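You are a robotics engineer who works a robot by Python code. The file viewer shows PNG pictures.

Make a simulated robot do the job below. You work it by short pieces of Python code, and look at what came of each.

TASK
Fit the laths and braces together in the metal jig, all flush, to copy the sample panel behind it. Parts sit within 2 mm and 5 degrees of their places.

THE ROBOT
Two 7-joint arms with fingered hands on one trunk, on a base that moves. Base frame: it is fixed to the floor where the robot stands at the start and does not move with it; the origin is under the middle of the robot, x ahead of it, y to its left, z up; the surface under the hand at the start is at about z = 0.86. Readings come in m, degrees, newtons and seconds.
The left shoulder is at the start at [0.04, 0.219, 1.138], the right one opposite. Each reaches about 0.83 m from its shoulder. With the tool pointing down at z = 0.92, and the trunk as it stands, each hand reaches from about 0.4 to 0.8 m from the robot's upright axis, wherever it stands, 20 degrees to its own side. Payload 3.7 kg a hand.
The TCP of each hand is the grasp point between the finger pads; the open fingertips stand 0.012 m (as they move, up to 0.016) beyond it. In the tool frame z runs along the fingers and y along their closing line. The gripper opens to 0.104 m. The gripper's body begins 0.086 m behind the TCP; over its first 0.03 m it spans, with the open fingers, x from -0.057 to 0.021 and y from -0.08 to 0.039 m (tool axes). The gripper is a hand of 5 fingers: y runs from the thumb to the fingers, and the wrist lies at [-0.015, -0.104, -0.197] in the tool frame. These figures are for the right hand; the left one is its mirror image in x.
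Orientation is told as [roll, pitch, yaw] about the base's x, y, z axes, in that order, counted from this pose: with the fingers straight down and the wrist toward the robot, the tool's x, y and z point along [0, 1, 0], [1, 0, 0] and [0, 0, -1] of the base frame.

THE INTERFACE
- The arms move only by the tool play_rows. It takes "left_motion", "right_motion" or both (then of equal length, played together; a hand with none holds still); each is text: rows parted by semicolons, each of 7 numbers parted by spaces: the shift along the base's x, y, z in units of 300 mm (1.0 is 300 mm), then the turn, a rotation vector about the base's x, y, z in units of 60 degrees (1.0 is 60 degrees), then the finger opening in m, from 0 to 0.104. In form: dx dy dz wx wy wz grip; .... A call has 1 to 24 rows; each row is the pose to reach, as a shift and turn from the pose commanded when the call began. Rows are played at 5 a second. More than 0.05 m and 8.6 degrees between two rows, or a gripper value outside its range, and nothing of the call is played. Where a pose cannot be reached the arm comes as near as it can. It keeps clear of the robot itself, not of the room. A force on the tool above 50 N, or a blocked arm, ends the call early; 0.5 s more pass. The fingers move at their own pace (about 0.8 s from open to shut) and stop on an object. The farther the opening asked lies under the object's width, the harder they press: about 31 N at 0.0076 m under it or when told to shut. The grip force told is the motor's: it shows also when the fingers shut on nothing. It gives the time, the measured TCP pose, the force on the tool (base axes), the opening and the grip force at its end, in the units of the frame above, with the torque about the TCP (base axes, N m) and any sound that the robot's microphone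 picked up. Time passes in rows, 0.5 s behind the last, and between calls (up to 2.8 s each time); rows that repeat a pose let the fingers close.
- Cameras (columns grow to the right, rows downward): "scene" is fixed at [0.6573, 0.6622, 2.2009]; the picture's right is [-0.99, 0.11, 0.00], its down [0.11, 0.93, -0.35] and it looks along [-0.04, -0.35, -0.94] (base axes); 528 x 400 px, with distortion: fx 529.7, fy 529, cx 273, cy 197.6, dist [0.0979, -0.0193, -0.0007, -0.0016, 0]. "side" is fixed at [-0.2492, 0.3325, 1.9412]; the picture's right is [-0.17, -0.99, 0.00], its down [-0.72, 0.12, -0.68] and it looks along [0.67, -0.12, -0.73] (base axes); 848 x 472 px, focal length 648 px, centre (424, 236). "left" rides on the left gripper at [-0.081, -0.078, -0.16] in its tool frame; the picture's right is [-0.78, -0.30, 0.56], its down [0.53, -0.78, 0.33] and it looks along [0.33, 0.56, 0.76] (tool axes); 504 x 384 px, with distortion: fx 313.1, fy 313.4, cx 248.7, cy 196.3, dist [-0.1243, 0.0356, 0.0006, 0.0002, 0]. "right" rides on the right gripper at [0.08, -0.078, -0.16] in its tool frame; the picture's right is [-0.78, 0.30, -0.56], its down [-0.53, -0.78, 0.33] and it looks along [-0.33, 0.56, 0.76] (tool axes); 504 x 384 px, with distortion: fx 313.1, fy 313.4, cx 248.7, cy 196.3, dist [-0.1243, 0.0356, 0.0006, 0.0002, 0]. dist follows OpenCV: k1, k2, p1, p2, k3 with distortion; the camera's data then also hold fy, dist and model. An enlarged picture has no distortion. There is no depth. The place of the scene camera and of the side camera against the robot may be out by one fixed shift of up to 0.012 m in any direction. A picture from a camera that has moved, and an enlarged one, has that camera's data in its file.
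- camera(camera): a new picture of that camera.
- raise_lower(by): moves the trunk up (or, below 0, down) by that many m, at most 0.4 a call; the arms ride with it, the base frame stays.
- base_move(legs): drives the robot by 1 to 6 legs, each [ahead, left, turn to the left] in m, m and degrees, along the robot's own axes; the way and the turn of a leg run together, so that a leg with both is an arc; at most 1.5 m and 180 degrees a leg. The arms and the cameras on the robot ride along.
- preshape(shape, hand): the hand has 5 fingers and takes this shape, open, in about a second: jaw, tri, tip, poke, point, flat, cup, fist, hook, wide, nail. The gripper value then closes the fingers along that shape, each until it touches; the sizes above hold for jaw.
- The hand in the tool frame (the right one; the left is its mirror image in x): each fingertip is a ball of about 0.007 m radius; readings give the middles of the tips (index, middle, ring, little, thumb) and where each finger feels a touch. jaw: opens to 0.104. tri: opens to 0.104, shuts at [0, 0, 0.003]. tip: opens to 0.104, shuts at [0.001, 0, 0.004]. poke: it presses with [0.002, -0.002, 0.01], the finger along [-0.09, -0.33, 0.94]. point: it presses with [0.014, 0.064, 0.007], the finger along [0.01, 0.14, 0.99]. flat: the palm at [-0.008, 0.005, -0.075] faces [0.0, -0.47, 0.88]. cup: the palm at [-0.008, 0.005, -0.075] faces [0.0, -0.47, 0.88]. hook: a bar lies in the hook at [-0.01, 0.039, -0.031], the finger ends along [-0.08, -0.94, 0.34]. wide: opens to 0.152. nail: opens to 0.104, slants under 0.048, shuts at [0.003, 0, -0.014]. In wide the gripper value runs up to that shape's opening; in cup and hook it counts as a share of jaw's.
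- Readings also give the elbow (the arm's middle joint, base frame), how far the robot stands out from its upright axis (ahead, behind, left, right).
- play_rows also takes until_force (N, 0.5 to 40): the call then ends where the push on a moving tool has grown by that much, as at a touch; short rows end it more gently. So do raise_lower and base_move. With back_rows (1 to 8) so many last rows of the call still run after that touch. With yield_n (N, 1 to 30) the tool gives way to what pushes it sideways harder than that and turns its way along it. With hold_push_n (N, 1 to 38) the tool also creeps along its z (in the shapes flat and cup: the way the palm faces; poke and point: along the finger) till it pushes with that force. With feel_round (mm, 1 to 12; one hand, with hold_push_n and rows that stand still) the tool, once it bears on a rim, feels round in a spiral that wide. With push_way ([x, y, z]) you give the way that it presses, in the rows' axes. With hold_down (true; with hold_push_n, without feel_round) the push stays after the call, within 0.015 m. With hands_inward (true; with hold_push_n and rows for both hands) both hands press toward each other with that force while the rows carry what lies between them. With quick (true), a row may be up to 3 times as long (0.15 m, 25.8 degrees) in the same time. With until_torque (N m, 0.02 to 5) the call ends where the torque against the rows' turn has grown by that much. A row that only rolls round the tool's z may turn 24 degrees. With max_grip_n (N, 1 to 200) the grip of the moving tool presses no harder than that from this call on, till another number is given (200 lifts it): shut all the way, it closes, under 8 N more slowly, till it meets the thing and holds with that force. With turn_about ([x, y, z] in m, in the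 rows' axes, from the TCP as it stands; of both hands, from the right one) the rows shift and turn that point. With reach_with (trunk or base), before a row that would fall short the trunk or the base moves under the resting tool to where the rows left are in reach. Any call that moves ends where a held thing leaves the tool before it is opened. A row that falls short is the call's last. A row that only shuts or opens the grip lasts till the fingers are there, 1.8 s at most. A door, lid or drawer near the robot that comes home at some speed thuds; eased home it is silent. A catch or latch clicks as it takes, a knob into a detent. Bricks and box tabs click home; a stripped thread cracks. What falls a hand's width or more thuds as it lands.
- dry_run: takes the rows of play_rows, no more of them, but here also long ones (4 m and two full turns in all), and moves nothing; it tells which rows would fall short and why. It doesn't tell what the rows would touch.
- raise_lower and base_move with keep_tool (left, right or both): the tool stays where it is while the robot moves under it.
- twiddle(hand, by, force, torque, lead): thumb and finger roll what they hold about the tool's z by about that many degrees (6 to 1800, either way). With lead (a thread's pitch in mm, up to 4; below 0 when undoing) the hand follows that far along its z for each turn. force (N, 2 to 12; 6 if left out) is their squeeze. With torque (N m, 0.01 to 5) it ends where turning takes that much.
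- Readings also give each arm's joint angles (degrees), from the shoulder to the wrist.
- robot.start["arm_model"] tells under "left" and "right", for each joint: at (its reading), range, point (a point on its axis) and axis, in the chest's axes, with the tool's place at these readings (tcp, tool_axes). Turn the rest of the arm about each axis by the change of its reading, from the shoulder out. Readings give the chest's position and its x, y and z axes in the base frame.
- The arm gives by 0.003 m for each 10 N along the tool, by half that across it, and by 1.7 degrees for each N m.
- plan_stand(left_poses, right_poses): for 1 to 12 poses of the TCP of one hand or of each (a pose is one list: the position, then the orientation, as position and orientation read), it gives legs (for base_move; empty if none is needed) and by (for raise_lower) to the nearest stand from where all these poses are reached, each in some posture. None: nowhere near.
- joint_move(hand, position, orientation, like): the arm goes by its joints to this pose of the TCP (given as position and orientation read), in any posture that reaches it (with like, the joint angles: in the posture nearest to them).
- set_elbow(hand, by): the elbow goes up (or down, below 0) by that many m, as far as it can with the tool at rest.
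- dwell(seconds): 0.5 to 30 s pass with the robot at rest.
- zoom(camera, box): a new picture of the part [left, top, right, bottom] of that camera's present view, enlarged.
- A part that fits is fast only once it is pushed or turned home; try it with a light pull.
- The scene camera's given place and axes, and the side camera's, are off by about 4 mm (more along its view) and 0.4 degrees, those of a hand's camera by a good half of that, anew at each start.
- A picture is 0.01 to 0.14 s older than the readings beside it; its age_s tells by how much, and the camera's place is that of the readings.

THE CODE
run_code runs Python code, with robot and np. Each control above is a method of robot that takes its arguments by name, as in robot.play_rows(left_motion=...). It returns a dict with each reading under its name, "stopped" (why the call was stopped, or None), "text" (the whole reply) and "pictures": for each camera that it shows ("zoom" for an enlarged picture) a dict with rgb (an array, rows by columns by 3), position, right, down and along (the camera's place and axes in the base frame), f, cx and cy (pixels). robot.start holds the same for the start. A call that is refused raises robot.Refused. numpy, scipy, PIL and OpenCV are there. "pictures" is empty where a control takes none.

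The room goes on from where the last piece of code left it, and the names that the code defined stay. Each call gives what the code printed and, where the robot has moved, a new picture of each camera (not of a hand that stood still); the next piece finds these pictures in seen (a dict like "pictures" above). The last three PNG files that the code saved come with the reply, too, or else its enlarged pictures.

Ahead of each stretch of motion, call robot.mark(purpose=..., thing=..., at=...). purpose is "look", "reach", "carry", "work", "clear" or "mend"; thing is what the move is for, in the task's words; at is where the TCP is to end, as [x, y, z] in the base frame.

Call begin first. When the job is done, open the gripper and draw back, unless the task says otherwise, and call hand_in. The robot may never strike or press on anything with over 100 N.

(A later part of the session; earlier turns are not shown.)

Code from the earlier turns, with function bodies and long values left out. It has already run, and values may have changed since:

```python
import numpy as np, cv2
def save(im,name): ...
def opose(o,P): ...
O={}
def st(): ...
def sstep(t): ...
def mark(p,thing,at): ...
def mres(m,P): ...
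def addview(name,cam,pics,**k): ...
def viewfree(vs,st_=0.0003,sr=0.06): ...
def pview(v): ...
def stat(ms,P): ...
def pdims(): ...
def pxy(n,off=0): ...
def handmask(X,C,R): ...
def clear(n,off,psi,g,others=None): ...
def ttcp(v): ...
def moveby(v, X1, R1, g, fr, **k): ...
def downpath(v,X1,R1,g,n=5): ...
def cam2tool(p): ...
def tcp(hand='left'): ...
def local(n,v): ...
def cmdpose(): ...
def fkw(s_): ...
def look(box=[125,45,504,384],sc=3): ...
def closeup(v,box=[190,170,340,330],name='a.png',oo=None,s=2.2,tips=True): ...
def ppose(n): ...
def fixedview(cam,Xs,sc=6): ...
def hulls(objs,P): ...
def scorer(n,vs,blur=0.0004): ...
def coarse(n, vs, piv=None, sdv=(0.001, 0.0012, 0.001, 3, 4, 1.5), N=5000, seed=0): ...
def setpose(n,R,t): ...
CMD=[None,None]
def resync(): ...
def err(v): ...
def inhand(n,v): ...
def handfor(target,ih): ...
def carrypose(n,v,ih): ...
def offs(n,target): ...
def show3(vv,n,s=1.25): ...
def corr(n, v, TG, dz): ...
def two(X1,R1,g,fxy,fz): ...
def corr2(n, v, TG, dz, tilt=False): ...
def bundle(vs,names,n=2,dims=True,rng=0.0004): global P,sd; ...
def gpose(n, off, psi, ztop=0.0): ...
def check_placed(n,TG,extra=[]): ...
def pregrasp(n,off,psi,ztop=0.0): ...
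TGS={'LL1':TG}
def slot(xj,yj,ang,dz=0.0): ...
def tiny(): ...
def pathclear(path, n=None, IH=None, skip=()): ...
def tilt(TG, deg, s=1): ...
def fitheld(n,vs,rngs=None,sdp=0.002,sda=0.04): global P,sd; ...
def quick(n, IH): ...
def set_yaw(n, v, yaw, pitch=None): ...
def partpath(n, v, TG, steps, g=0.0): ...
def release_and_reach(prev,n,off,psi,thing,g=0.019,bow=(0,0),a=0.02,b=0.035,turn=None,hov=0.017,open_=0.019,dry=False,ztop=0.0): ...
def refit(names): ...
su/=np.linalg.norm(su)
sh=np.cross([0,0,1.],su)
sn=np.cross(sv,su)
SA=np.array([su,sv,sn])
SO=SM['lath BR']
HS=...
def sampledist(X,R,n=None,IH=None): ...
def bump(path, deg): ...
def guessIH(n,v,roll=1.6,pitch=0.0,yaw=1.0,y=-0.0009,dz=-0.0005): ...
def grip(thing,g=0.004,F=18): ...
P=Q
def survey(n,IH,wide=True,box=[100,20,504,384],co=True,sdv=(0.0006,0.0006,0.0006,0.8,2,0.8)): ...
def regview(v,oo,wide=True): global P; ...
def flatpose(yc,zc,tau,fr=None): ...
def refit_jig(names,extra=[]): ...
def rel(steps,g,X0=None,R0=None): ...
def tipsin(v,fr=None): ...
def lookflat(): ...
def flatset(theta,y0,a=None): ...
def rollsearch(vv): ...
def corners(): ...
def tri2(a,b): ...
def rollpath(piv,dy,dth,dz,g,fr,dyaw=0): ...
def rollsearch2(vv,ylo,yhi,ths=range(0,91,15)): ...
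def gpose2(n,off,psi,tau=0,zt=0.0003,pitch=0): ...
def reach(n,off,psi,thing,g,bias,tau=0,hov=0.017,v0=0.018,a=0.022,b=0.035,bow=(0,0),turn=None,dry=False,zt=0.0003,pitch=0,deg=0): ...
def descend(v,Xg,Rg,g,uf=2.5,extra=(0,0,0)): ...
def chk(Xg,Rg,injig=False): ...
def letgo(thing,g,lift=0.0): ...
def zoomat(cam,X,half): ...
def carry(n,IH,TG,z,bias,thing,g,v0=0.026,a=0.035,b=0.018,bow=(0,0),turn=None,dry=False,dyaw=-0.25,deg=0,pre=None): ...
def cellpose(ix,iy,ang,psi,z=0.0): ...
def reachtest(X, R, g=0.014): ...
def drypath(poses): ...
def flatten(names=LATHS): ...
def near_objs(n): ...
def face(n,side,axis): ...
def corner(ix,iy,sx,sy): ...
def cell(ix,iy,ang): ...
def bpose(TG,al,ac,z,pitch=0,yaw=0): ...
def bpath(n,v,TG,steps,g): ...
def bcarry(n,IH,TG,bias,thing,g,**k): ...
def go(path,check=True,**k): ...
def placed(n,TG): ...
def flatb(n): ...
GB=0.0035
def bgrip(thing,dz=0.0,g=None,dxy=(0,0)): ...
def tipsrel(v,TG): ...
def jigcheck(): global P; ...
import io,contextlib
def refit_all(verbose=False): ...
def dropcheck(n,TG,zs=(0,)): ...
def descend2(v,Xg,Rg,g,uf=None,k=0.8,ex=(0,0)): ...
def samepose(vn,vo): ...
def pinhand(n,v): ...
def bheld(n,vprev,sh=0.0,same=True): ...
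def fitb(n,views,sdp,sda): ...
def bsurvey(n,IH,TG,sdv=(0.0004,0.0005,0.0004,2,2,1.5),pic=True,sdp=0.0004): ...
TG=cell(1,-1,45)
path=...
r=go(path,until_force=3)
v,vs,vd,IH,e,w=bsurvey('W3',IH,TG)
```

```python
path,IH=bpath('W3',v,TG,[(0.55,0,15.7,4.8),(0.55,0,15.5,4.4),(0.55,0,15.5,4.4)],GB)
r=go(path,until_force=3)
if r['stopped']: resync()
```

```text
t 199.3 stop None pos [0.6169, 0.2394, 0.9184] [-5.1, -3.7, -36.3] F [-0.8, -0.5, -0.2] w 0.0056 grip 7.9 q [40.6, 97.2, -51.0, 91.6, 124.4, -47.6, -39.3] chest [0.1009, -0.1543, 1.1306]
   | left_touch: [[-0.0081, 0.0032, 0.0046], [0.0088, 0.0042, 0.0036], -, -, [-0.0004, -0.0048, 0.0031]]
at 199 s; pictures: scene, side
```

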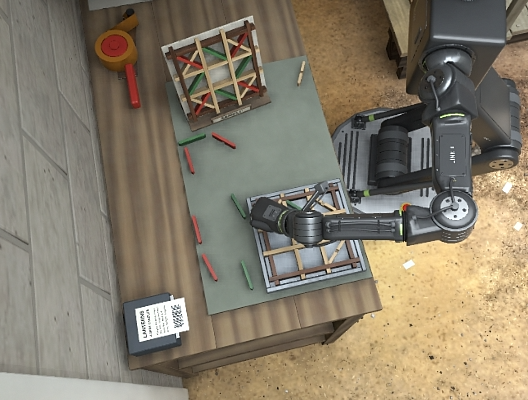

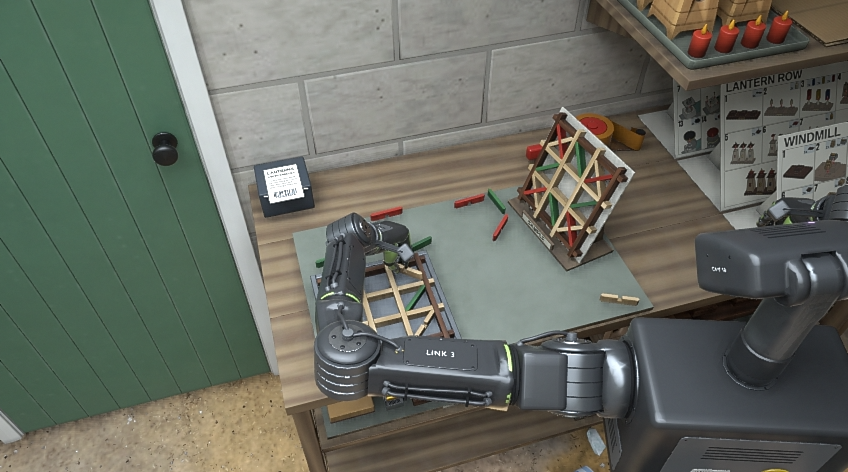

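```python
v,vs,vd,IH,e,w=bsurvey('W3',IH,TG,pic=False)
```

```text
reg (760, 0.071) left279 [ 1.91  0.11 -0.15] [ 0.029  0.106 -0.007]
true-cmd mm [ 1.84 -0.68  0.53] deg [-0.3   0.03 -0.11]
fit W3 [('left', 152, 0.058), ('side', 166, 0.06)] sd [0.13 0.12 0.2 ] [0.24 0.26 0.38]
in hand: top [-17.18  -2.24   0.06] roll,pitch,yaw [ 3.98 -0.63 -1.5 ]
W3 ends (along,across,up) mm [ 1.16 -0.63 19.36] [ 0.91 -0.31 13.18] roll,pitch,yaw [0.1  4.56 0.23]
at 199 s; pictures: t.png
```

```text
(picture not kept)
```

```python
path,IH=bpath('W3',v,TG,[(0.8,-0.2,14.8,3.3),(0.7,-0.2,13,1.5),(0.5,-0.2,11.4,0),(0.3,-0.2,10.3,-0.7),(0.3,-0.2,10.3,-0.7)],GB)
mark('work','light brace',path[-1][0])
r=go(path,until_force=3)
if r['stopped']: resync()
```

```text
t 200.9 stop None pos [0.6166, 0.2361, 0.9132] [0.1, -3.9, -37.0] F [-0.6, 0.1, 0.3] w 0.0055 grip 8.3 q [39.6, 99.4, -52.1, 96.6, 120.3, -41.6, -38.0] chest [0.101, -0.1542, 1.1306]
   | left_touch: [[-0.0085, 0.0029, 0.0039], [0.0086, 0.0042, 0.0028], -, -, [0.0006, -0.0047, 0.0033]]
at 201 s; pictures: scene, left, side
```

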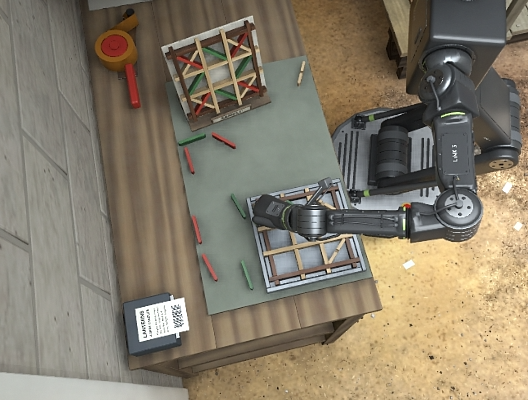

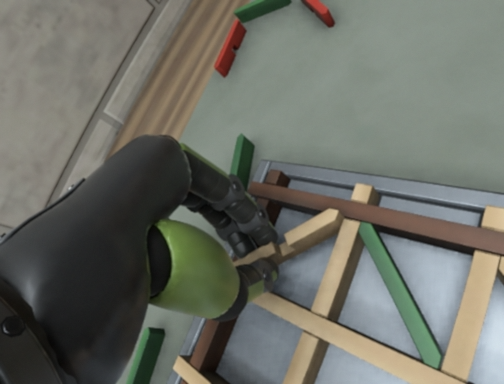

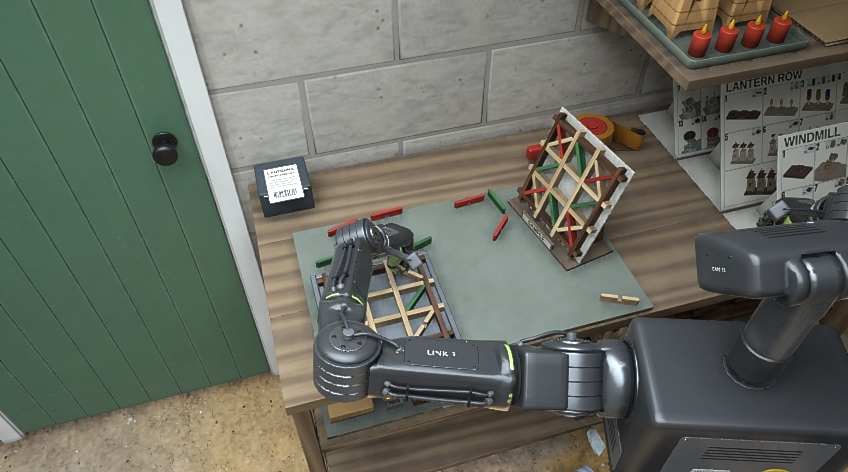

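```python
v,vs,vd,IH,e,w=bsurvey('W3',IH,TG,(0.0004,0.0005,0.0004,2,3,3))
```

```text
reg (724, 0.062) left282 [ 1.31 -0.19  0.45] [0.032 0.012 0.013]
true-cmd mm [ 1.84 -1.36  0.46] deg [-0.42  0.09 -0.34]
fit W3 [('left', 150, 0.054), ('side', 156, 0.093)] sd [0.17 0.14 0.23] [0.3  0.3  0.48]
in hand: top [-17.03  -2.33   0.3 ] roll,pitch,yaw [ 3.84 -1.43 -1.5 ]
W3 ends (along,across,up) mm [ 0.13 -0.4   9.09] [ 0.11 -0.67 10.95] roll,pitch,yaw [-0.16 -1.37 -0.2 ]
at 201 s; pictures: t.png, a.png
```

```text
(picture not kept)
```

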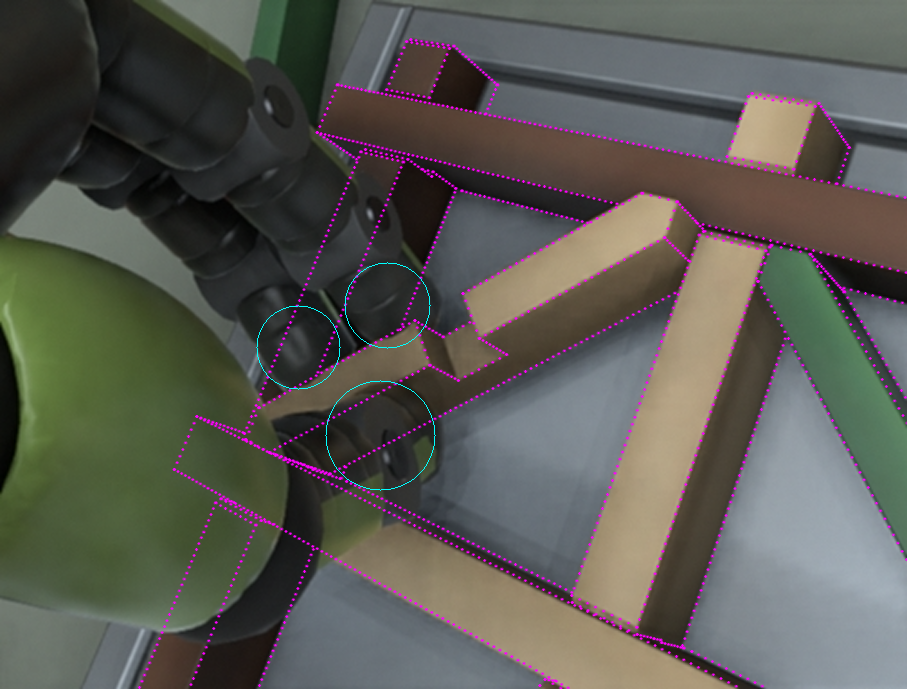

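```python
letgo('light brace',0.015,0.001)
```

```text
t 201.6 stop None pos [0.6166, 0.2361, 0.9134] [0.0, -4.0, -37.0] F [-0.6, -0.3, 0.1] w 0.0114 grip 0.0 q [39.6, 99.4, -52.1, 96.6, 120.4, -41.6, -38.0] chest [0.101, -0.1543, 1.1306]
at 202 s; pictures: scene, left, side
```

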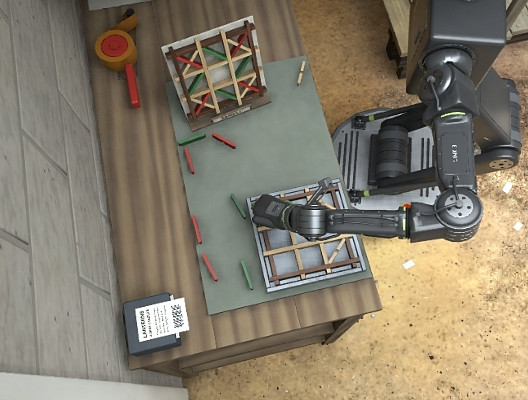

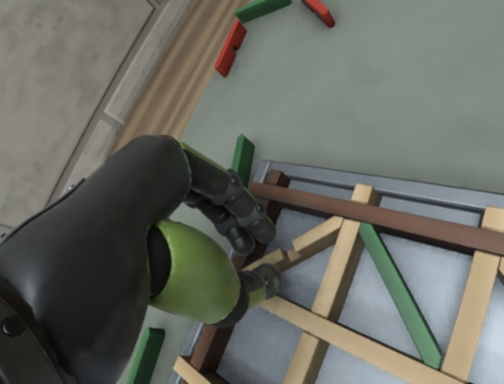

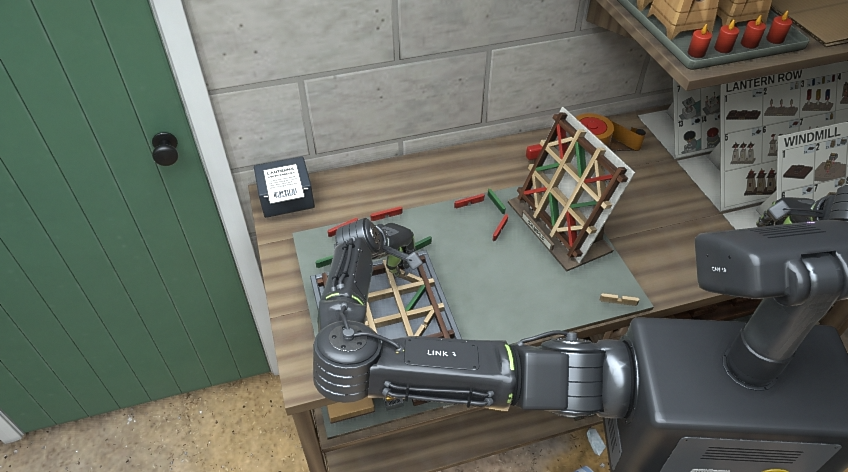

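```python
v,e=dropcheck('W3',TG,(0,4,8)); placed('W3',TG)
print(type(HS),np.round(np.array(HS),3) if not isinstance(HS,dict) else HS); print(SA,SO,su,sh,sn)
for off in(-0.008,0,0.008):
    print(off,[sampledist(*gpose2('G3',off,-74,tau)) for tau in(-3,-8,-13,-18)])
zz=zoomat('scene',[0.77,-0.03,0.89],50); save(cv2.resize(zz['rgb'],None,fx=1.7,fy=1.7,interpolation=cv2.INTER_CUBIC),'b.png')
zz=zoomat('side',[0.77,-0.03,0.92],75); save(zz['rgb'],'c.png')
```

```text
reg (736, 0.065) left285 [ 1.23 -0.23  0.48] [0.028 0.014 0.018]
true-cmd mm [ 1.91 -1.44 -0.28] deg [-0.45  0.07 -0.32]
[(133, 0), (117, 4), (55, 8)]
fit W3 [('left', 112, 0.056), ('scene', 31, 0.37), ('side', 111, 0.058)] sd [0.19 0.14 0.21] [0.27 0.54 0.43]
W3 ends (along,across,up) mm [ 0.51  0.46 -0.17] [ 0.51  0.63 -0.15] roll,pitch,yaw [ 0.71 -0.01  0.13]
<class 'numpy.ndarray'> [[-0.012  0.033 -0.05   0.014]
 [ 0.01   0.033 -0.05   0.014]
 [ 0.03   0.03  -0.06   0.014]
 [ 0.047  0.025 -0.07   0.014]
 [-0.009  0.025 -0.02   0.01 ]
 [ 0.009  0.025 -0.02   0.01 ]
 [-0.009  0.017  0.004  0.008]
 [ 0.009  0.017  0.004  0.008]
 [-0.01   0.024 -0.1    0.018]
 [ 0.043  0.022 -0.1    0.018]
 [ 0.015 -0.03  -0.13   0.045]
 [ 0.    -0.05  -0.07   0.025]
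 [ 0.    -0.02   0.     0.01 ]
 [ 0.015 -0.104 -0.197  0.06 ]
 [-0.085 -0.085 -0.17   0.028]]
[[ 0.9552  0.2959  0.    ]
 [ 0.1012 -0.3267  0.9397]
 [-0.2781  0.8976  0.342 ]] [ 0.5993 -0.1278  0.895 ] [0.9552 0.2959 0.    ] [-0.2959  0.9552  0.    ] [-0.2781  0.8976  0.342 ]
-0.008 [3, 5, 6, 8]
0 [3, 4, 6, 7]
0.008 [5, 6, 7, 9]
at 202 s; pictures: a.png, b.png, c.png
```

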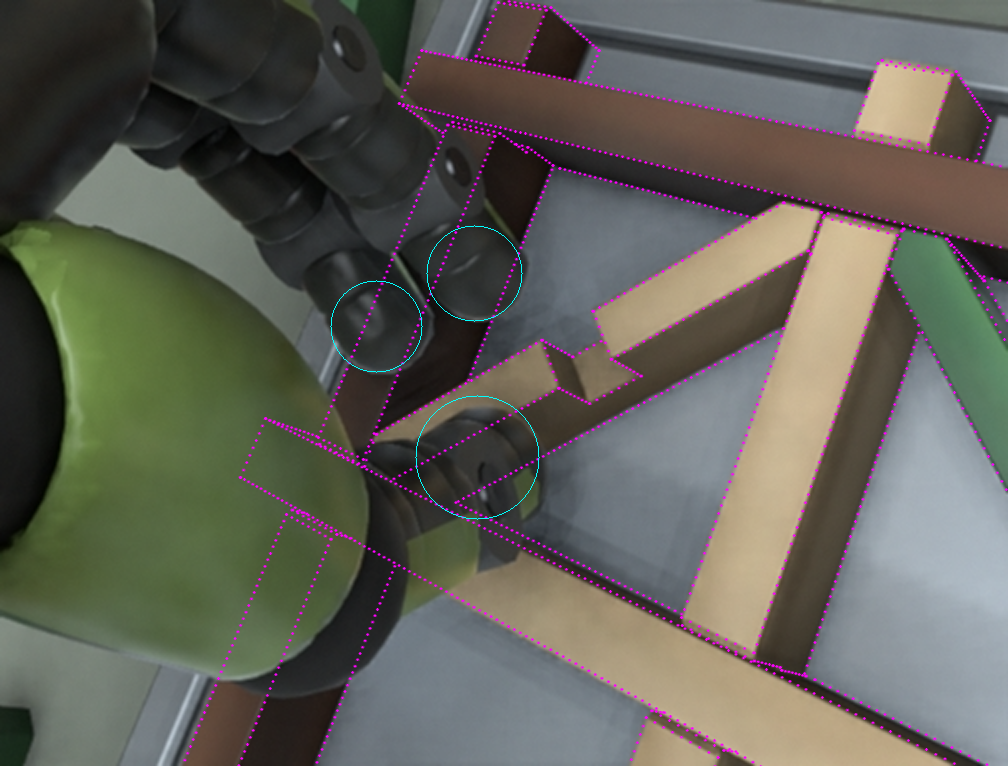

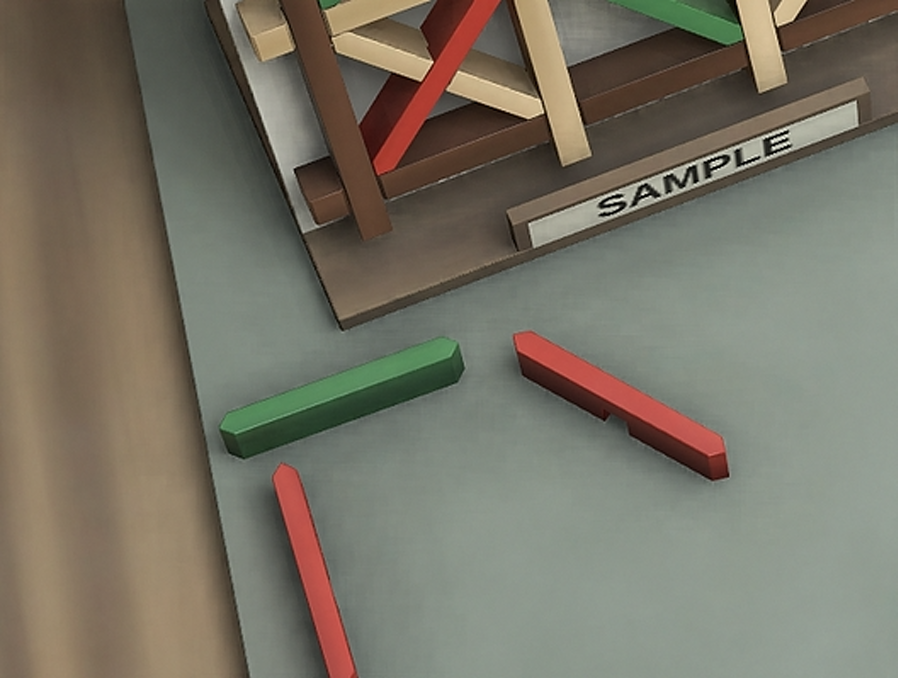

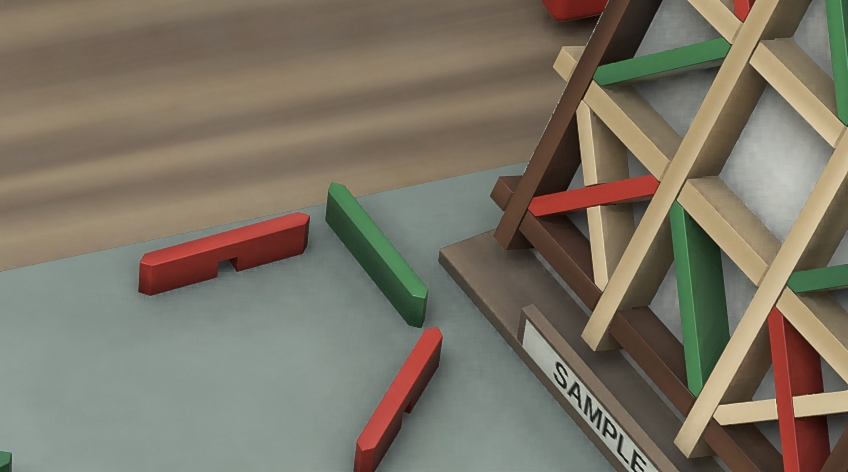

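```python
YAWG=0.0
buf=io.StringIO()
with contextlib.redirect_stdout(buf): path=reach('G3',0.0,-74,'green brace',0.016,(2.0,-1.8,0.5),tau=-5,v0=0.008,a=0.02,b=0.025,hov=0.016,zt=0.0,dry=True)
print(buf.getvalue().split('\n')[1],buf.getvalue().split('\n')[-3][:100]); ds=[sampledist(X,R) for X,R,g in path]; print(ds)
if min(ds)>=8: Xg,Rg=reach('G3',0.0,-74,'green brace',0.016,(2.0,-1.8,0.5),tau=-5,v0=0.008,a=0.02,b=0.025,hov=0.016,zt=0.0)
```

```text
clear UL2:0 W3:9 LD2:15 LD2:16 jig:28 :99 :99 :99 :99 G3:18 G3:13 :99 every row is in reach
[290, 273, 245, 212, 179, 145, 112, 81, 57, 37, 21, 16]
12 rows
clear UL2:0 W3:9 LD2:15 LD2:16 jig:28 :99 :99 :99 :99 G3:18 G3:13 :99
t 205.3 stop None pos [0.8017, -0.0181, 0.9081] [-0.2, -5.0, -74.7] F [-0.8, 0.3, 0.0] w 0.0165 grip 0.0 q [75.1, 30.5, -47.8, 33.1, 92.6, -79.3, -67.3] chest [0.1017, -0.1552, 1.132]
at 205 s; pictures: scene, left, side
```

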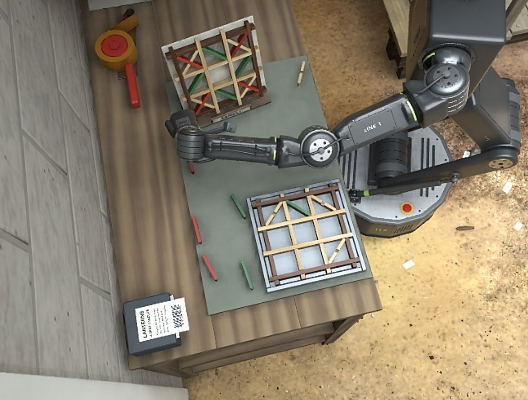

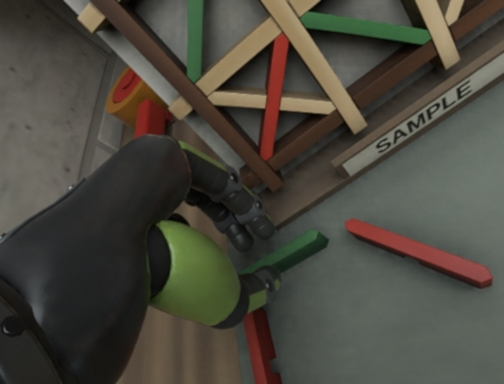

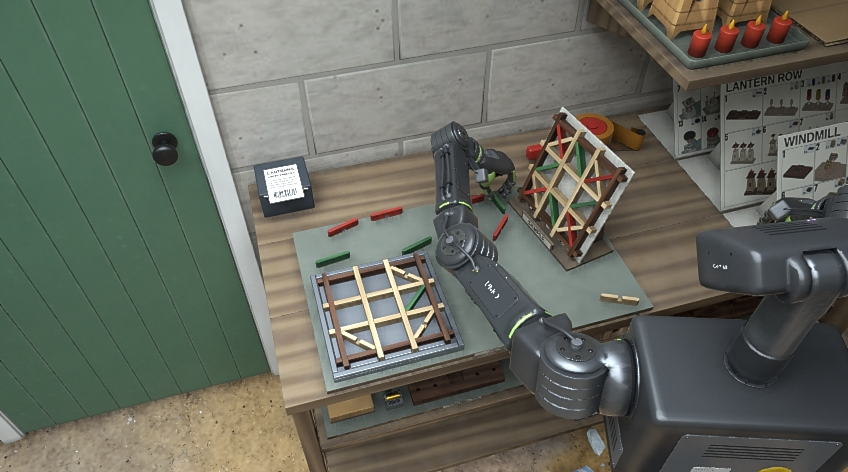

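```python
r_=refit_all()
v=chk(Xg,Rg,True)
closeup(v,[180,160,400,350],'a.png',[O[k] for k in['G3','R3','R4']],1.6)
```

```text
G4 ends (along,across,up) mm [0.08 0.86 0.21] [0.08 0.51 0.1 ] roll,pitch,yaw [ 0.32  0.08 -0.26]
W2 ends (along,across,up) mm [-0.34  0.89 -0.09] [-0.34  0.83 -0.14] roll,pitch,yaw [ 0.    0.04 -0.04]
W1 ends (along,across,up) mm [ 0.5   0.31 -0.02] [ 0.5  -0.17  0.04] roll,pitch,yaw [ 0.06 -0.04 -0.35]
W3 ends (along,across,up) mm [ 0.49  0.27 -0.06] [0.49 0.61 0.04] roll,pitch,yaw [ 0.01 -0.07  0.26]
lath end heights {'LD1': [-0.1, -0.1], 'LL2': [-0.3, -0.3], 'LL1': [-0.3, -0.5], 'LD2': [-0.3, -0.5], 'UL1': [-0.5, -0.2], 'UD1': [-0.1, -0.3], 'UL2': [-0.5, -0.2], 'UD2': [-0.0, -0.2]}
reg (186, 0.04) left290 [ 1.18 -0.88  0.13] [-0.021 -0.005 -0.084]
true-cmd mm [ 0.11 -0.98  0.68] deg [-0.24  0.22 -0.05]
hand - wanted, tool axes mm [ -1.6    0.11 -16.23] deg [-0.18 -0.31  0.32]
at 205 s; pictures: t.png, a.png
```

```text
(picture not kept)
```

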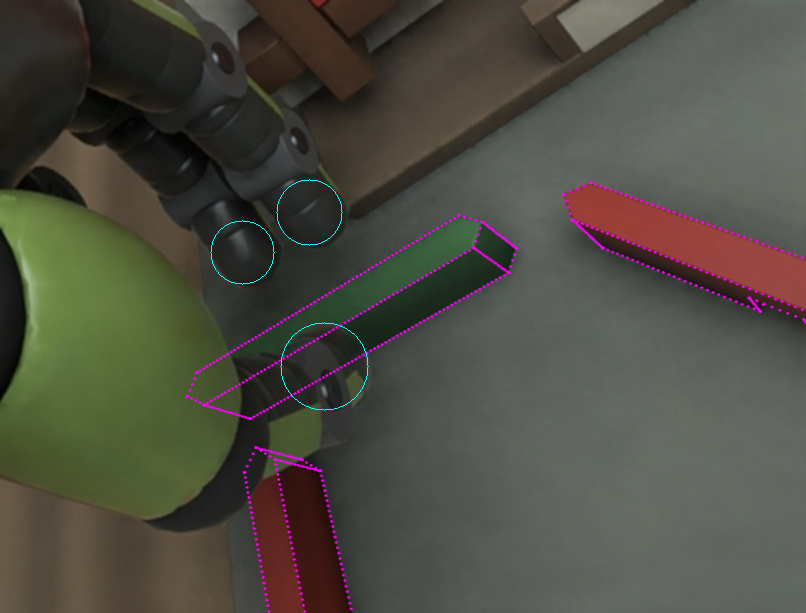

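```python
for n_ in('G4','W2','W1','W3'): flatb(n_)
Xg,Rg=gpose2('G3',-0.001,-74,-5,0.0)
descend2(v,Xg,Rg,0.016,uf=2.5);
```

```text
t 206.8 stop None pos [0.8021, -0.0208, 0.8911] [0.5, -4.7, -74.7] F [-0.2, 0.2, 0.6] w 0.0165 grip 0.1 q [73.8, 29.7, -47.7, 32.3, 92.0, -77.7, -68.7] chest [0.1017, -0.1554, 1.132]
at 207 s; pictures: scene, left, side
```

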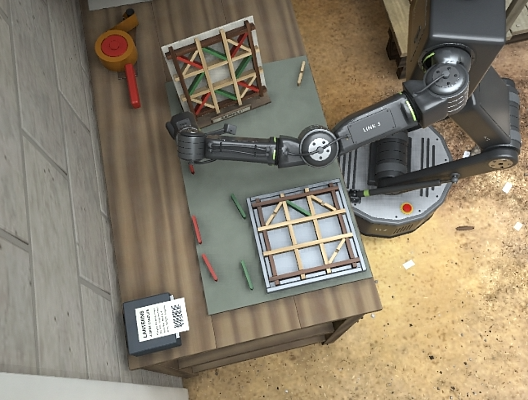

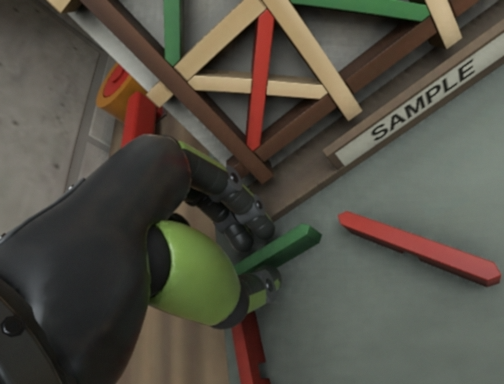

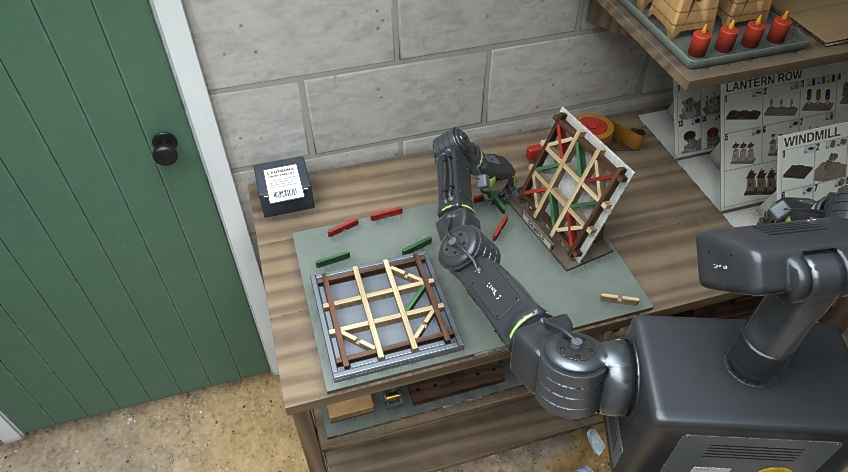

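```python
v=chk(Xg,Rg,True); tipsrel(v,opose(O['G3'],P));
```

```text
reg (182, 0.037) left291 [ 0.94 -0.84 -0.35] [-0.013 -0.008 -0.086]
true-cmd mm [ 0.83 -2.54  0.91] deg [-0.03 -0.03 -0.46]
hand - wanted, tool axes mm [ 0.27  1.71 -0.06] deg [0.14 0.26 0.43]
index, middle, thumb in the slot frame [[-9.4, -17.5, 14.8], [8.3, -18.0, 15.3], [-1.1, 13.1, 13.4]]
at 207 s; pictures: t.png
```

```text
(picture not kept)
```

```python
d_=-Rg[:,1]*1.4; bgrip('green brace',0,dxy=(d_[0],d_[1]))
```

```text
t 208.9 stop None pos [0.8021, -0.0197, 0.8922] [0.5, -4.7, -74.7] F [0.1, -0.1, -0.2] w 0.0064 grip 10.7 q [73.8, 29.8, -47.6, 32.2, 92.0, -77.7, -68.8] chest [0.1017, -0.1554, 1.132]
   | left_mean force: [0.09, 0.03, 0.03]
   | left_touch: [[-0.0085, 0.0033, 0.0023], [0.009, 0.0041, 0.0027], -, -, [-0.0005, -0.0048, 0.0013]]
   | right_mean force: [-0.03, -0.02, -0.02]
[[-7.8  8.7  3.8]
 [ 9.5  8.8  3.5]
 [ 0.1 -9.3  2.1]]
at 209 s; pictures: scene, left, side
```

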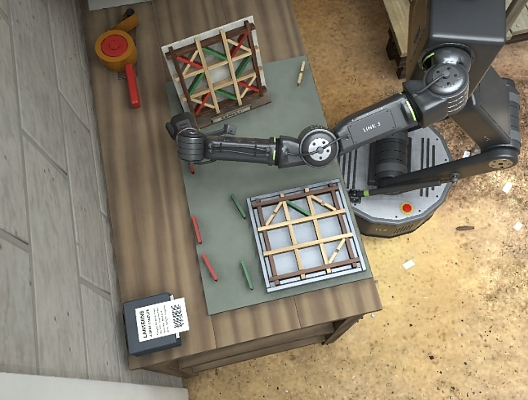

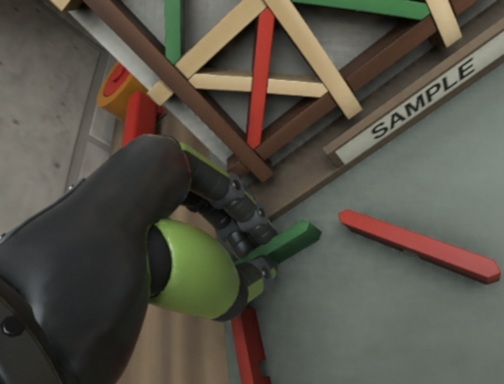

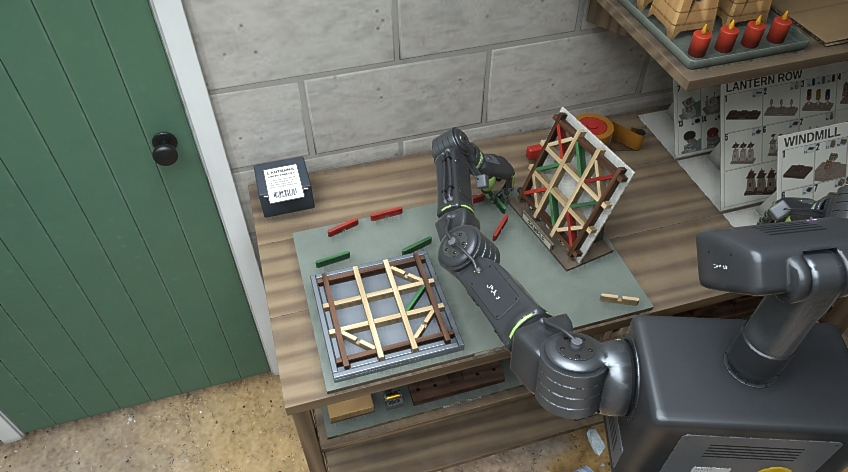

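```python
v,IH=bheld('G3',v,same=False)
```

```text
reg (116, 0.038) left292 [ 1.65 -1.24  0.46] [-0.027  0.023  0.008]
fit G3 [('left', 85, 0.192), ('scene', 75, 0.397), ('side', 131, 0.141)] sd [0.14 0.16 0.28] [0.25 0.39 0.42]
in hand: top [ 0.32 -0.29  0.75] roll,pitch,yaw [ 6.37  1.21 -0.18]
at 209 s; pictures: t.png, a.png
```

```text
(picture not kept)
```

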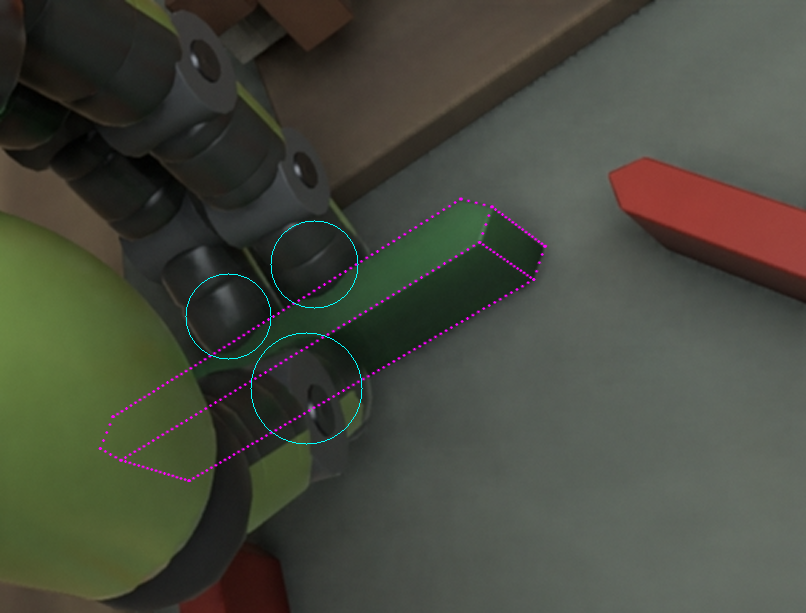

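```python
X0,R0=CMD; X1=X0-[0,0,0.0026]; mark('mend','green brace',X1)
go([(X0,R0,0.014),(X1,R0,0.014),(X1,R0,0.014),(X1,R0,0.014),(X1,R0,GB),(X1,R0,GB)],check=False); print(np.array(st()['left_fingertips'])[[0,1,4]]*1000)
```

```text
t 211.2 stop None pos [0.8026, -0.0202, 0.8894] [0.4, -4.7, -74.7] F [-0.5, 0.0, 0.2] w 0.0042 grip 6.5 q [73.6, 29.6, -47.6, 32.1, 92.0, -77.5, -69.0] chest [0.1017, -0.1553, 1.132]
   | left_mean force: [0.04, -0.18, 0.02]
   | left_touch: [[-0.009, 0.0044, 0.0036], [0.0091, 0.0027, 0.0032], -, -, [0.0007, -0.0045, 0.0028]]
   | right_mean force: [0.1, 0.1, 0.03]
[[ -9.5   8.3   3.7]
 [  8.8   8.1   3.5]
 [  0.  -10.5   3.1]]
at 211 s; pictures: scene, side
```

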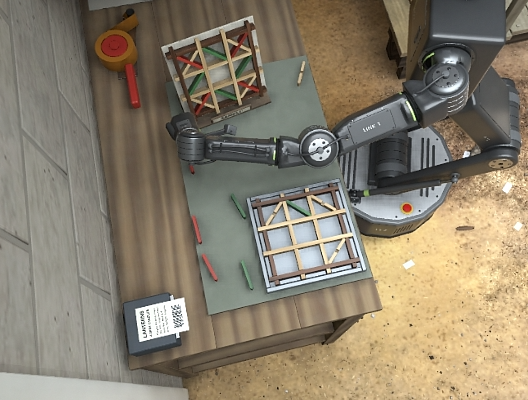

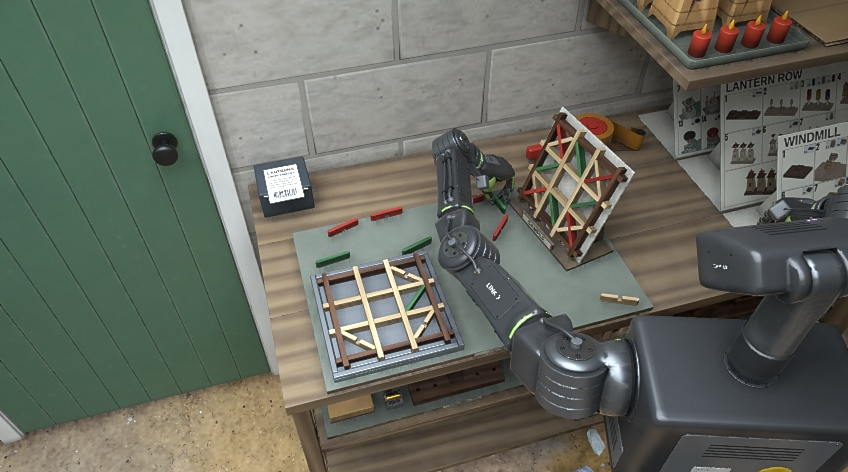

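```python
def bheld2(n,IH):
    v=look([100,20,504,384]); regview(v,near_objs(n)); err(v)
    carrypose(n,v,IH); t=opose(O[n],P)[1]+[0,0,0.01]; vs=fixedview('scene',[t]); vd=fixedview('side',[t])
    coarse(n,[v,vs,vd],None,(0.0008,0.001,0.0008,3,4,1.5)); fitb(n,[v,vs,vd],0.0008,0.04); IH=pinhand(n,v); tiny(); print('bottom over mat',(opose(O[n],P)[1][2]-P['z0'])*1000)
    closeup(v,[200,170,370,320],'a.png',[O[n]],1.6); return v,IH
v,IH=bheld2('G3',(IH[0],IH[1]+[0.0005,-0.001,-0.0022]))
```

```text
reg (127, 0.035) left295 [ 0.62 -1.03 -0.1 ] [-0.019  0.014  0.001]
true-cmd mm [ 1.26 -3.34  1.3 ] deg [-0.06 -0.02 -0.43]
fit G3 [('left', 92, 0.048), ('side', 144, 0.056)] sd [0.21 0.22 0.37] [0.34 0.29 0.56]
in hand: top [ 0.19 -1.43 -2.12] roll,pitch,yaw [ 4.34  1.92 -0.26]
bottom over mat 0.18613581670767765
at 211 s; pictures: t.png, a.png
```

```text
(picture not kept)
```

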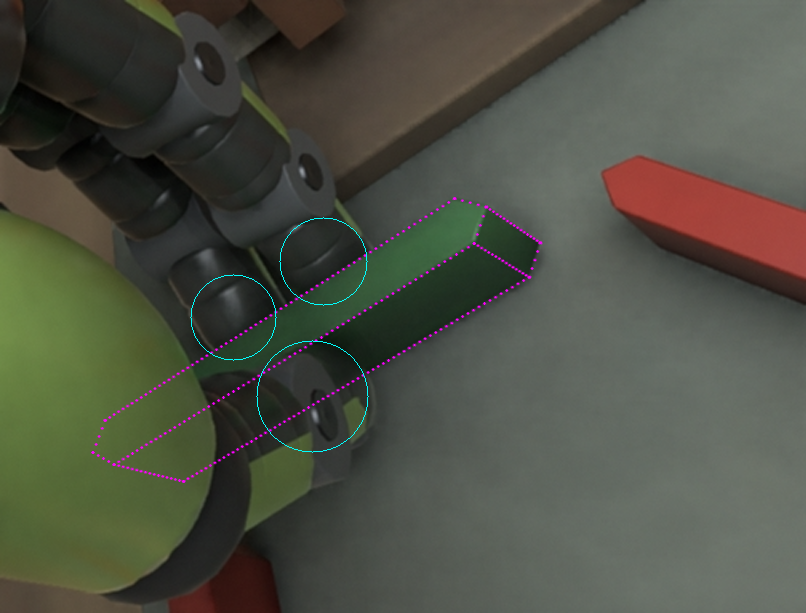

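```python
TG=cell(1,0,45); TGS['G3']=TG
bcarry('G3',IH,TG,(2.2,-1.0,0.3),'green brace',GB,v0=0.024,a=0.035,b=0.02,dyaw=0.2)
```

```text
diagonal 79.02 play +- 0.65 centre off nominal [0.41 0.09]
13 rows
clear :99 :99 R3:14 R3:22 :99 :99 G2:31 LD2:22 LD2:19 UL2:15 LD2:12 LD2:8 LD2:2
t 214.3 stop None pos [0.5979, 0.2916, 0.9225] [-3.4, -4.0, -37.9] F [0.5, -0.5, 0.1] w 0.0039 grip 4.3 q [36.9, 102.8, -53.3, 86.3, 138.3, -49.0, -56.3] chest [0.1003, -0.1544, 1.1304]
   | left_touch: [[-0.0087, 0.0034, 0.0041], [0.0084, 0.0032, 0.0035], -, -, [0.0006, -0.0053, 0.0031]]
at 214 s; pictures: scene, left, side
```

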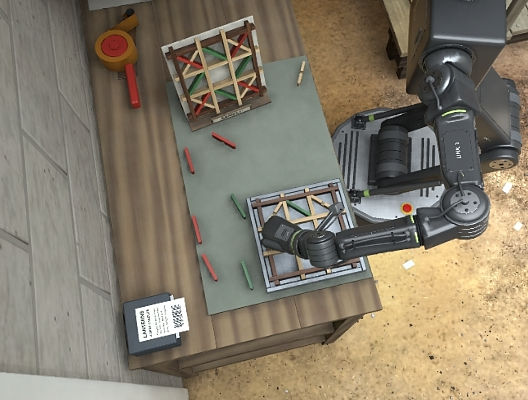

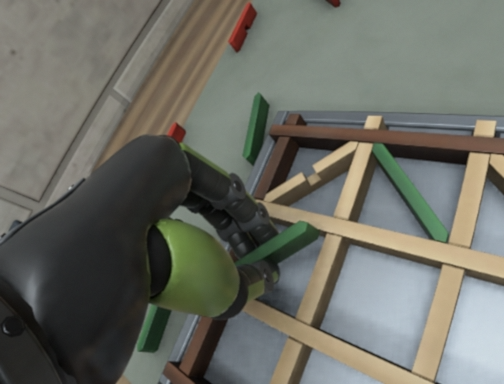

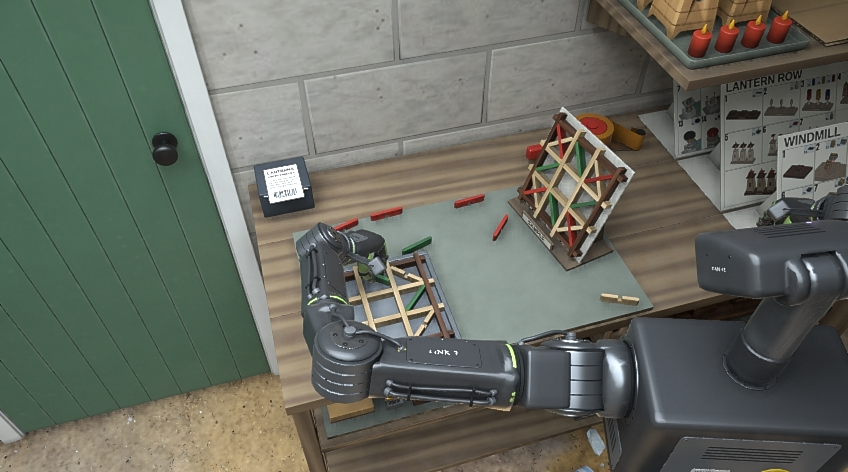

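```python
v,vs,vd,IH,e,w=bsurvey('G3',IH,TG,(0.0005,0.0007,0.0006,3,3,2.5))
```

```text
reg (1033, 0.069) left298 [1.59 0.35 0.25] [ 0.001 -0.04   0.039]
true-cmd mm [ 3.07  1.91 -0.96] deg [-0.27  0.33 -0.47]
fit G3 [('left', 92, 0.04), ('side', 135, 0.07)] sd [0.19 0.08 0.25] [0.14 0.28 0.25]
in hand: top [ 0.64 -2.11 -1.26] roll,pitch,yaw [2.43 0.45 1.6 ]
G3 ends (along,across,up) mm [ 2.16  0.07 23.53] [ 1.93  2.29 18.05] roll,pitch,yaw [-1.75  4.01  1.7 ]
at 214 s; pictures: t.png, a.png
```

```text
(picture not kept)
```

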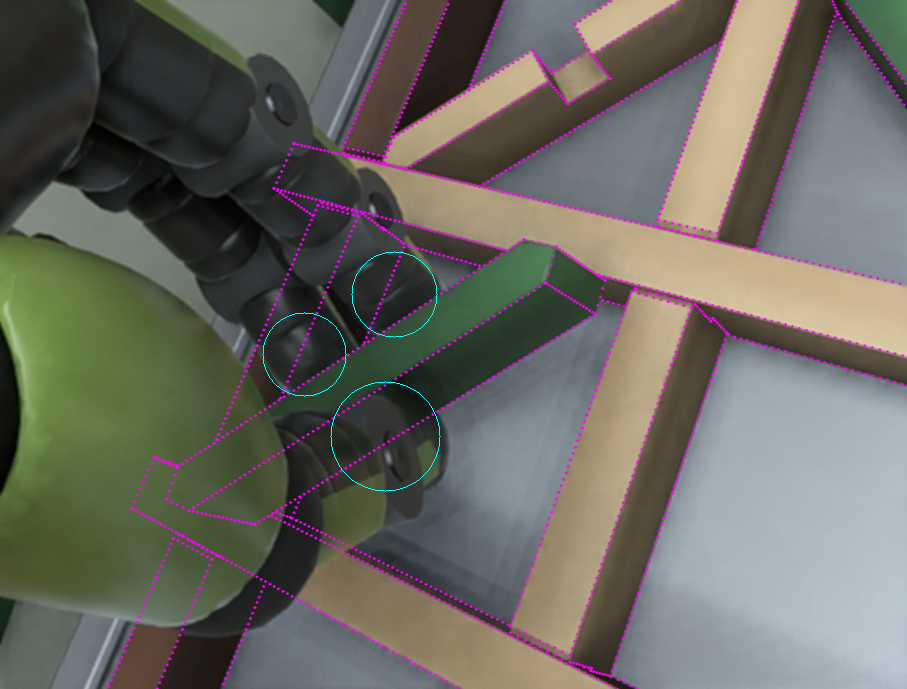

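```python
def soft(e): 
    m=float(np.mean([e[0][1],e[1][1]]))*1000; return float(np.sign(m)*min(abs(m)*0.35,0.6))
c=soft(e)
path,IH=bpath('G3',v,TG,[(-1.2,c,21.6,5),(-1.4,c,20.3,5),(-1.1,c,18,5),(0,c,16.8,5),(1.0,c,16.8,5),(1.0,c,16.8,5)],GB)
r=go(path,until_force=3)
if r['stopped']: resync()
```

```text
t 216.8 stop None pos [0.5972, 0.2891, 0.9182] [-4.3, -2.8, -39.4] F [-0.4, -0.1, 0.4] w 0.0062 grip 10.2 q [36.2, 101.3, -51.6, 85.3, 136.3, -51.6, -55.4] chest [0.1003, -0.1544, 1.1304]
   | left_touch: [[-0.009, 0.0031, 0.0028], [0.0073, 0.0035, 0.0027], -, -, [0.0, -0.0046, 0.0026]]
at 217 s; pictures: scene, left, side
```

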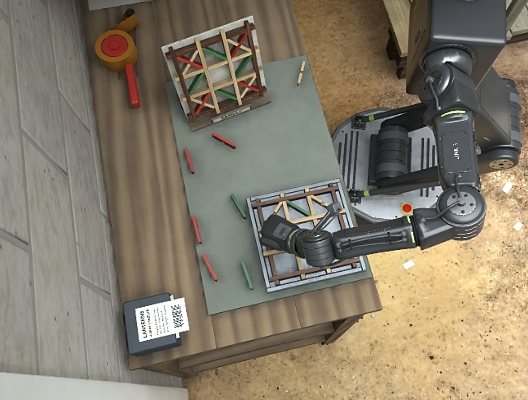

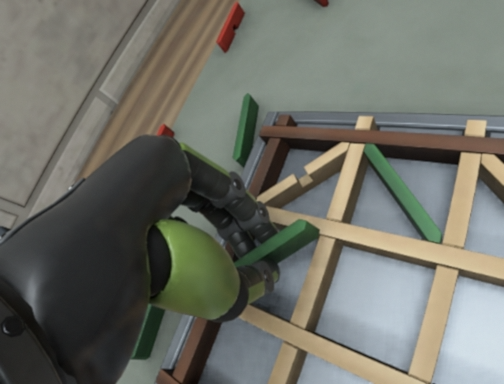

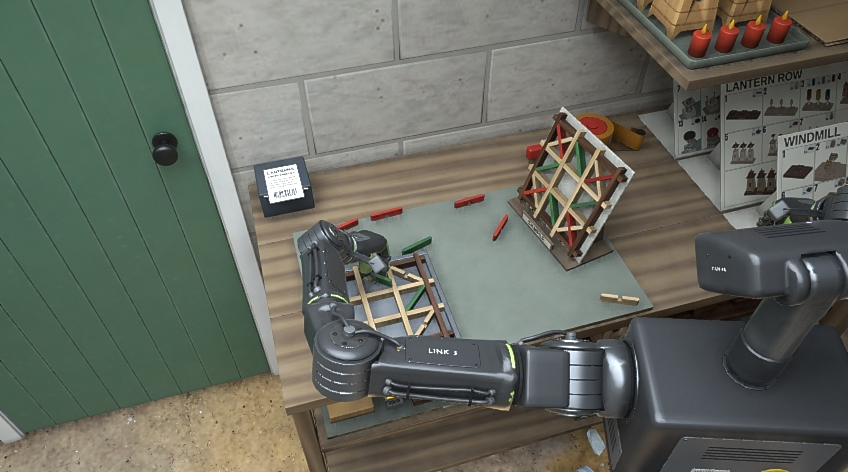

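```python
v,vs,vd,IH,e,w=bsurvey('G3',IH,TG,pic=False)
```

```text
reg (1009, 0.068) left301 [ 0.49 -0.25 -0.71] [ 0.026  0.066 -0.039]
true-cmd mm [ 1.95 -0.89 -0.86] deg [-0.44 -0.01 -0.21]
fit G3 [('left', 87, 0.036), ('side', 143, 0.099)] sd [0.19 0.11 0.25] [0.19 0.31 0.33]
in hand: top [ 0.69 -1.95 -2.23] roll,pitch,yaw [ 4.32 -0.39  3.11]
G3 ends (along,across,up) mm [-1.4  -1.28 20.6 ] [-1.63  1.1  15.09] roll,pitch,yaw [1.55 4.09 1.7 ]
at 217 s; pictures: t.png
```

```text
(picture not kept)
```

```python
path,IH=bpath('G3',v,TG,[(-0.3,0,16.8,4.6),(0.6,0,16.2,4.6),(0.6,0,16.2,4.6)],GB)
r=go(path,until_force=3)
if r['stopped']: resync()
```

```text
t 217.9 stop None pos [0.5986, 0.2907, 0.9185] [-4.6, -4.1, -40.9] F [0.8, 0.3, 0.3] w 0.003 grip 2.9 q [37.2, 100.5, -52.8, 83.4, 138.9, -52.9, -59.3] chest [0.1002, -0.1544, 1.1304]
   | left_touch: [[-0.008, 0.0041, 0.0042], [0.0093, 0.0032, 0.0031], -, -, [-0.0001, -0.0044, 0.0022]]
at 218 s; pictures: scene, side
```

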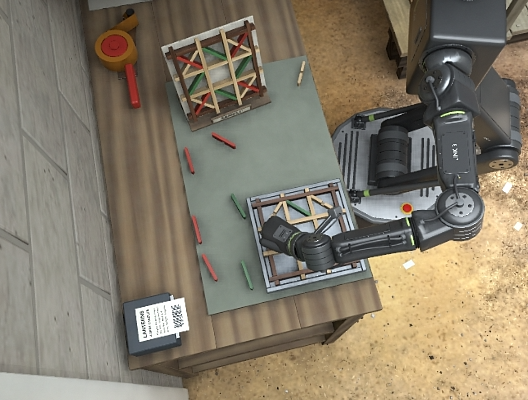

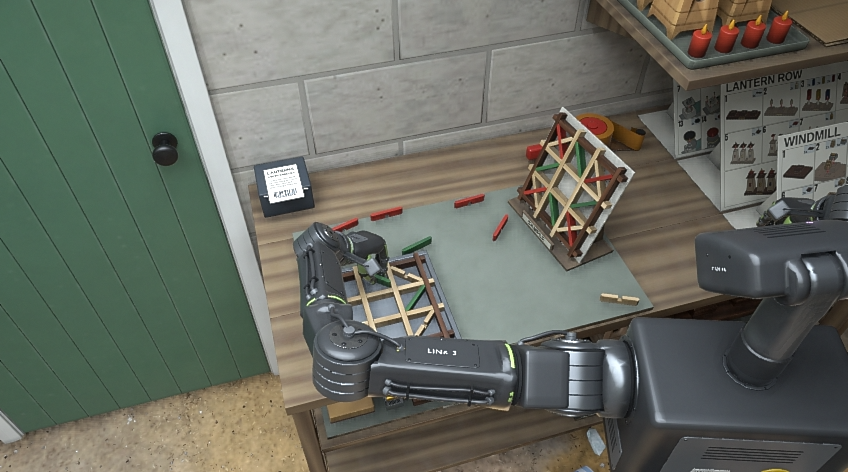

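```python
v,vs,vd,IH,e,w=bsurvey('G3',IH,TG,pic=False)
```

```text
reg (1026, 0.079) left304 [ 0.76 -0.35  0.15] [-0.047  0.114 -0.056]
true-cmd mm [ 2.12 -0.87 -0.86] deg [-0.19  0.09 -0.09]
fit G3 [('left', 92, 0.088), ('side', 117, 0.094)] sd [0.19 0.13 0.27] [0.21 0.33 0.36]
in hand: top [ 0.62 -2.03 -1.58] roll,pitch,yaw [ 2.6  -1.24  3.21]
G3 ends (along,across,up) mm [ 0.96 -0.74 18.05] [ 0.8  -0.35 13.06] roll,pitch,yaw [-1.5   3.68  0.34]
at 218 s; pictures: t.png
```

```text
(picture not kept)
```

```python
path,IH=bpath('G3',v,TG,[(0.8,-0.3,14,2.6),(0.6,-0.3,11.5,1.2),(0.4,-0.2,8,0),(0.2,-0.1,4,0),(0.2,-0.1,1,0),(0.2,-0.1,-0.5,0),(0.2,-0.1,-0.5,0)],GB)
mark('work','green brace',path[-1][0])
r=go(path,until_force=4)
if r['stopped']: resync()
```

```text
t 219.8 stop None pos [0.5964, 0.2892, 0.9015] [-1.1, -2.6, -41.6] F [-0.7, 1.1, -0.1] w 0.0033 grip 5.5 q [36.1, 101.2, -53.8, 86.9, 135.4, -48.0, -58.7] chest [0.1003, -0.1544, 1.1304]
   | left_touch: [[-0.0093, 0.0039, 0.0036], [0.0094, 0.0027, 0.0026], -, -, [0.0002, -0.0037, 0.0032]]
at 220 s; pictures: scene, left, side
```

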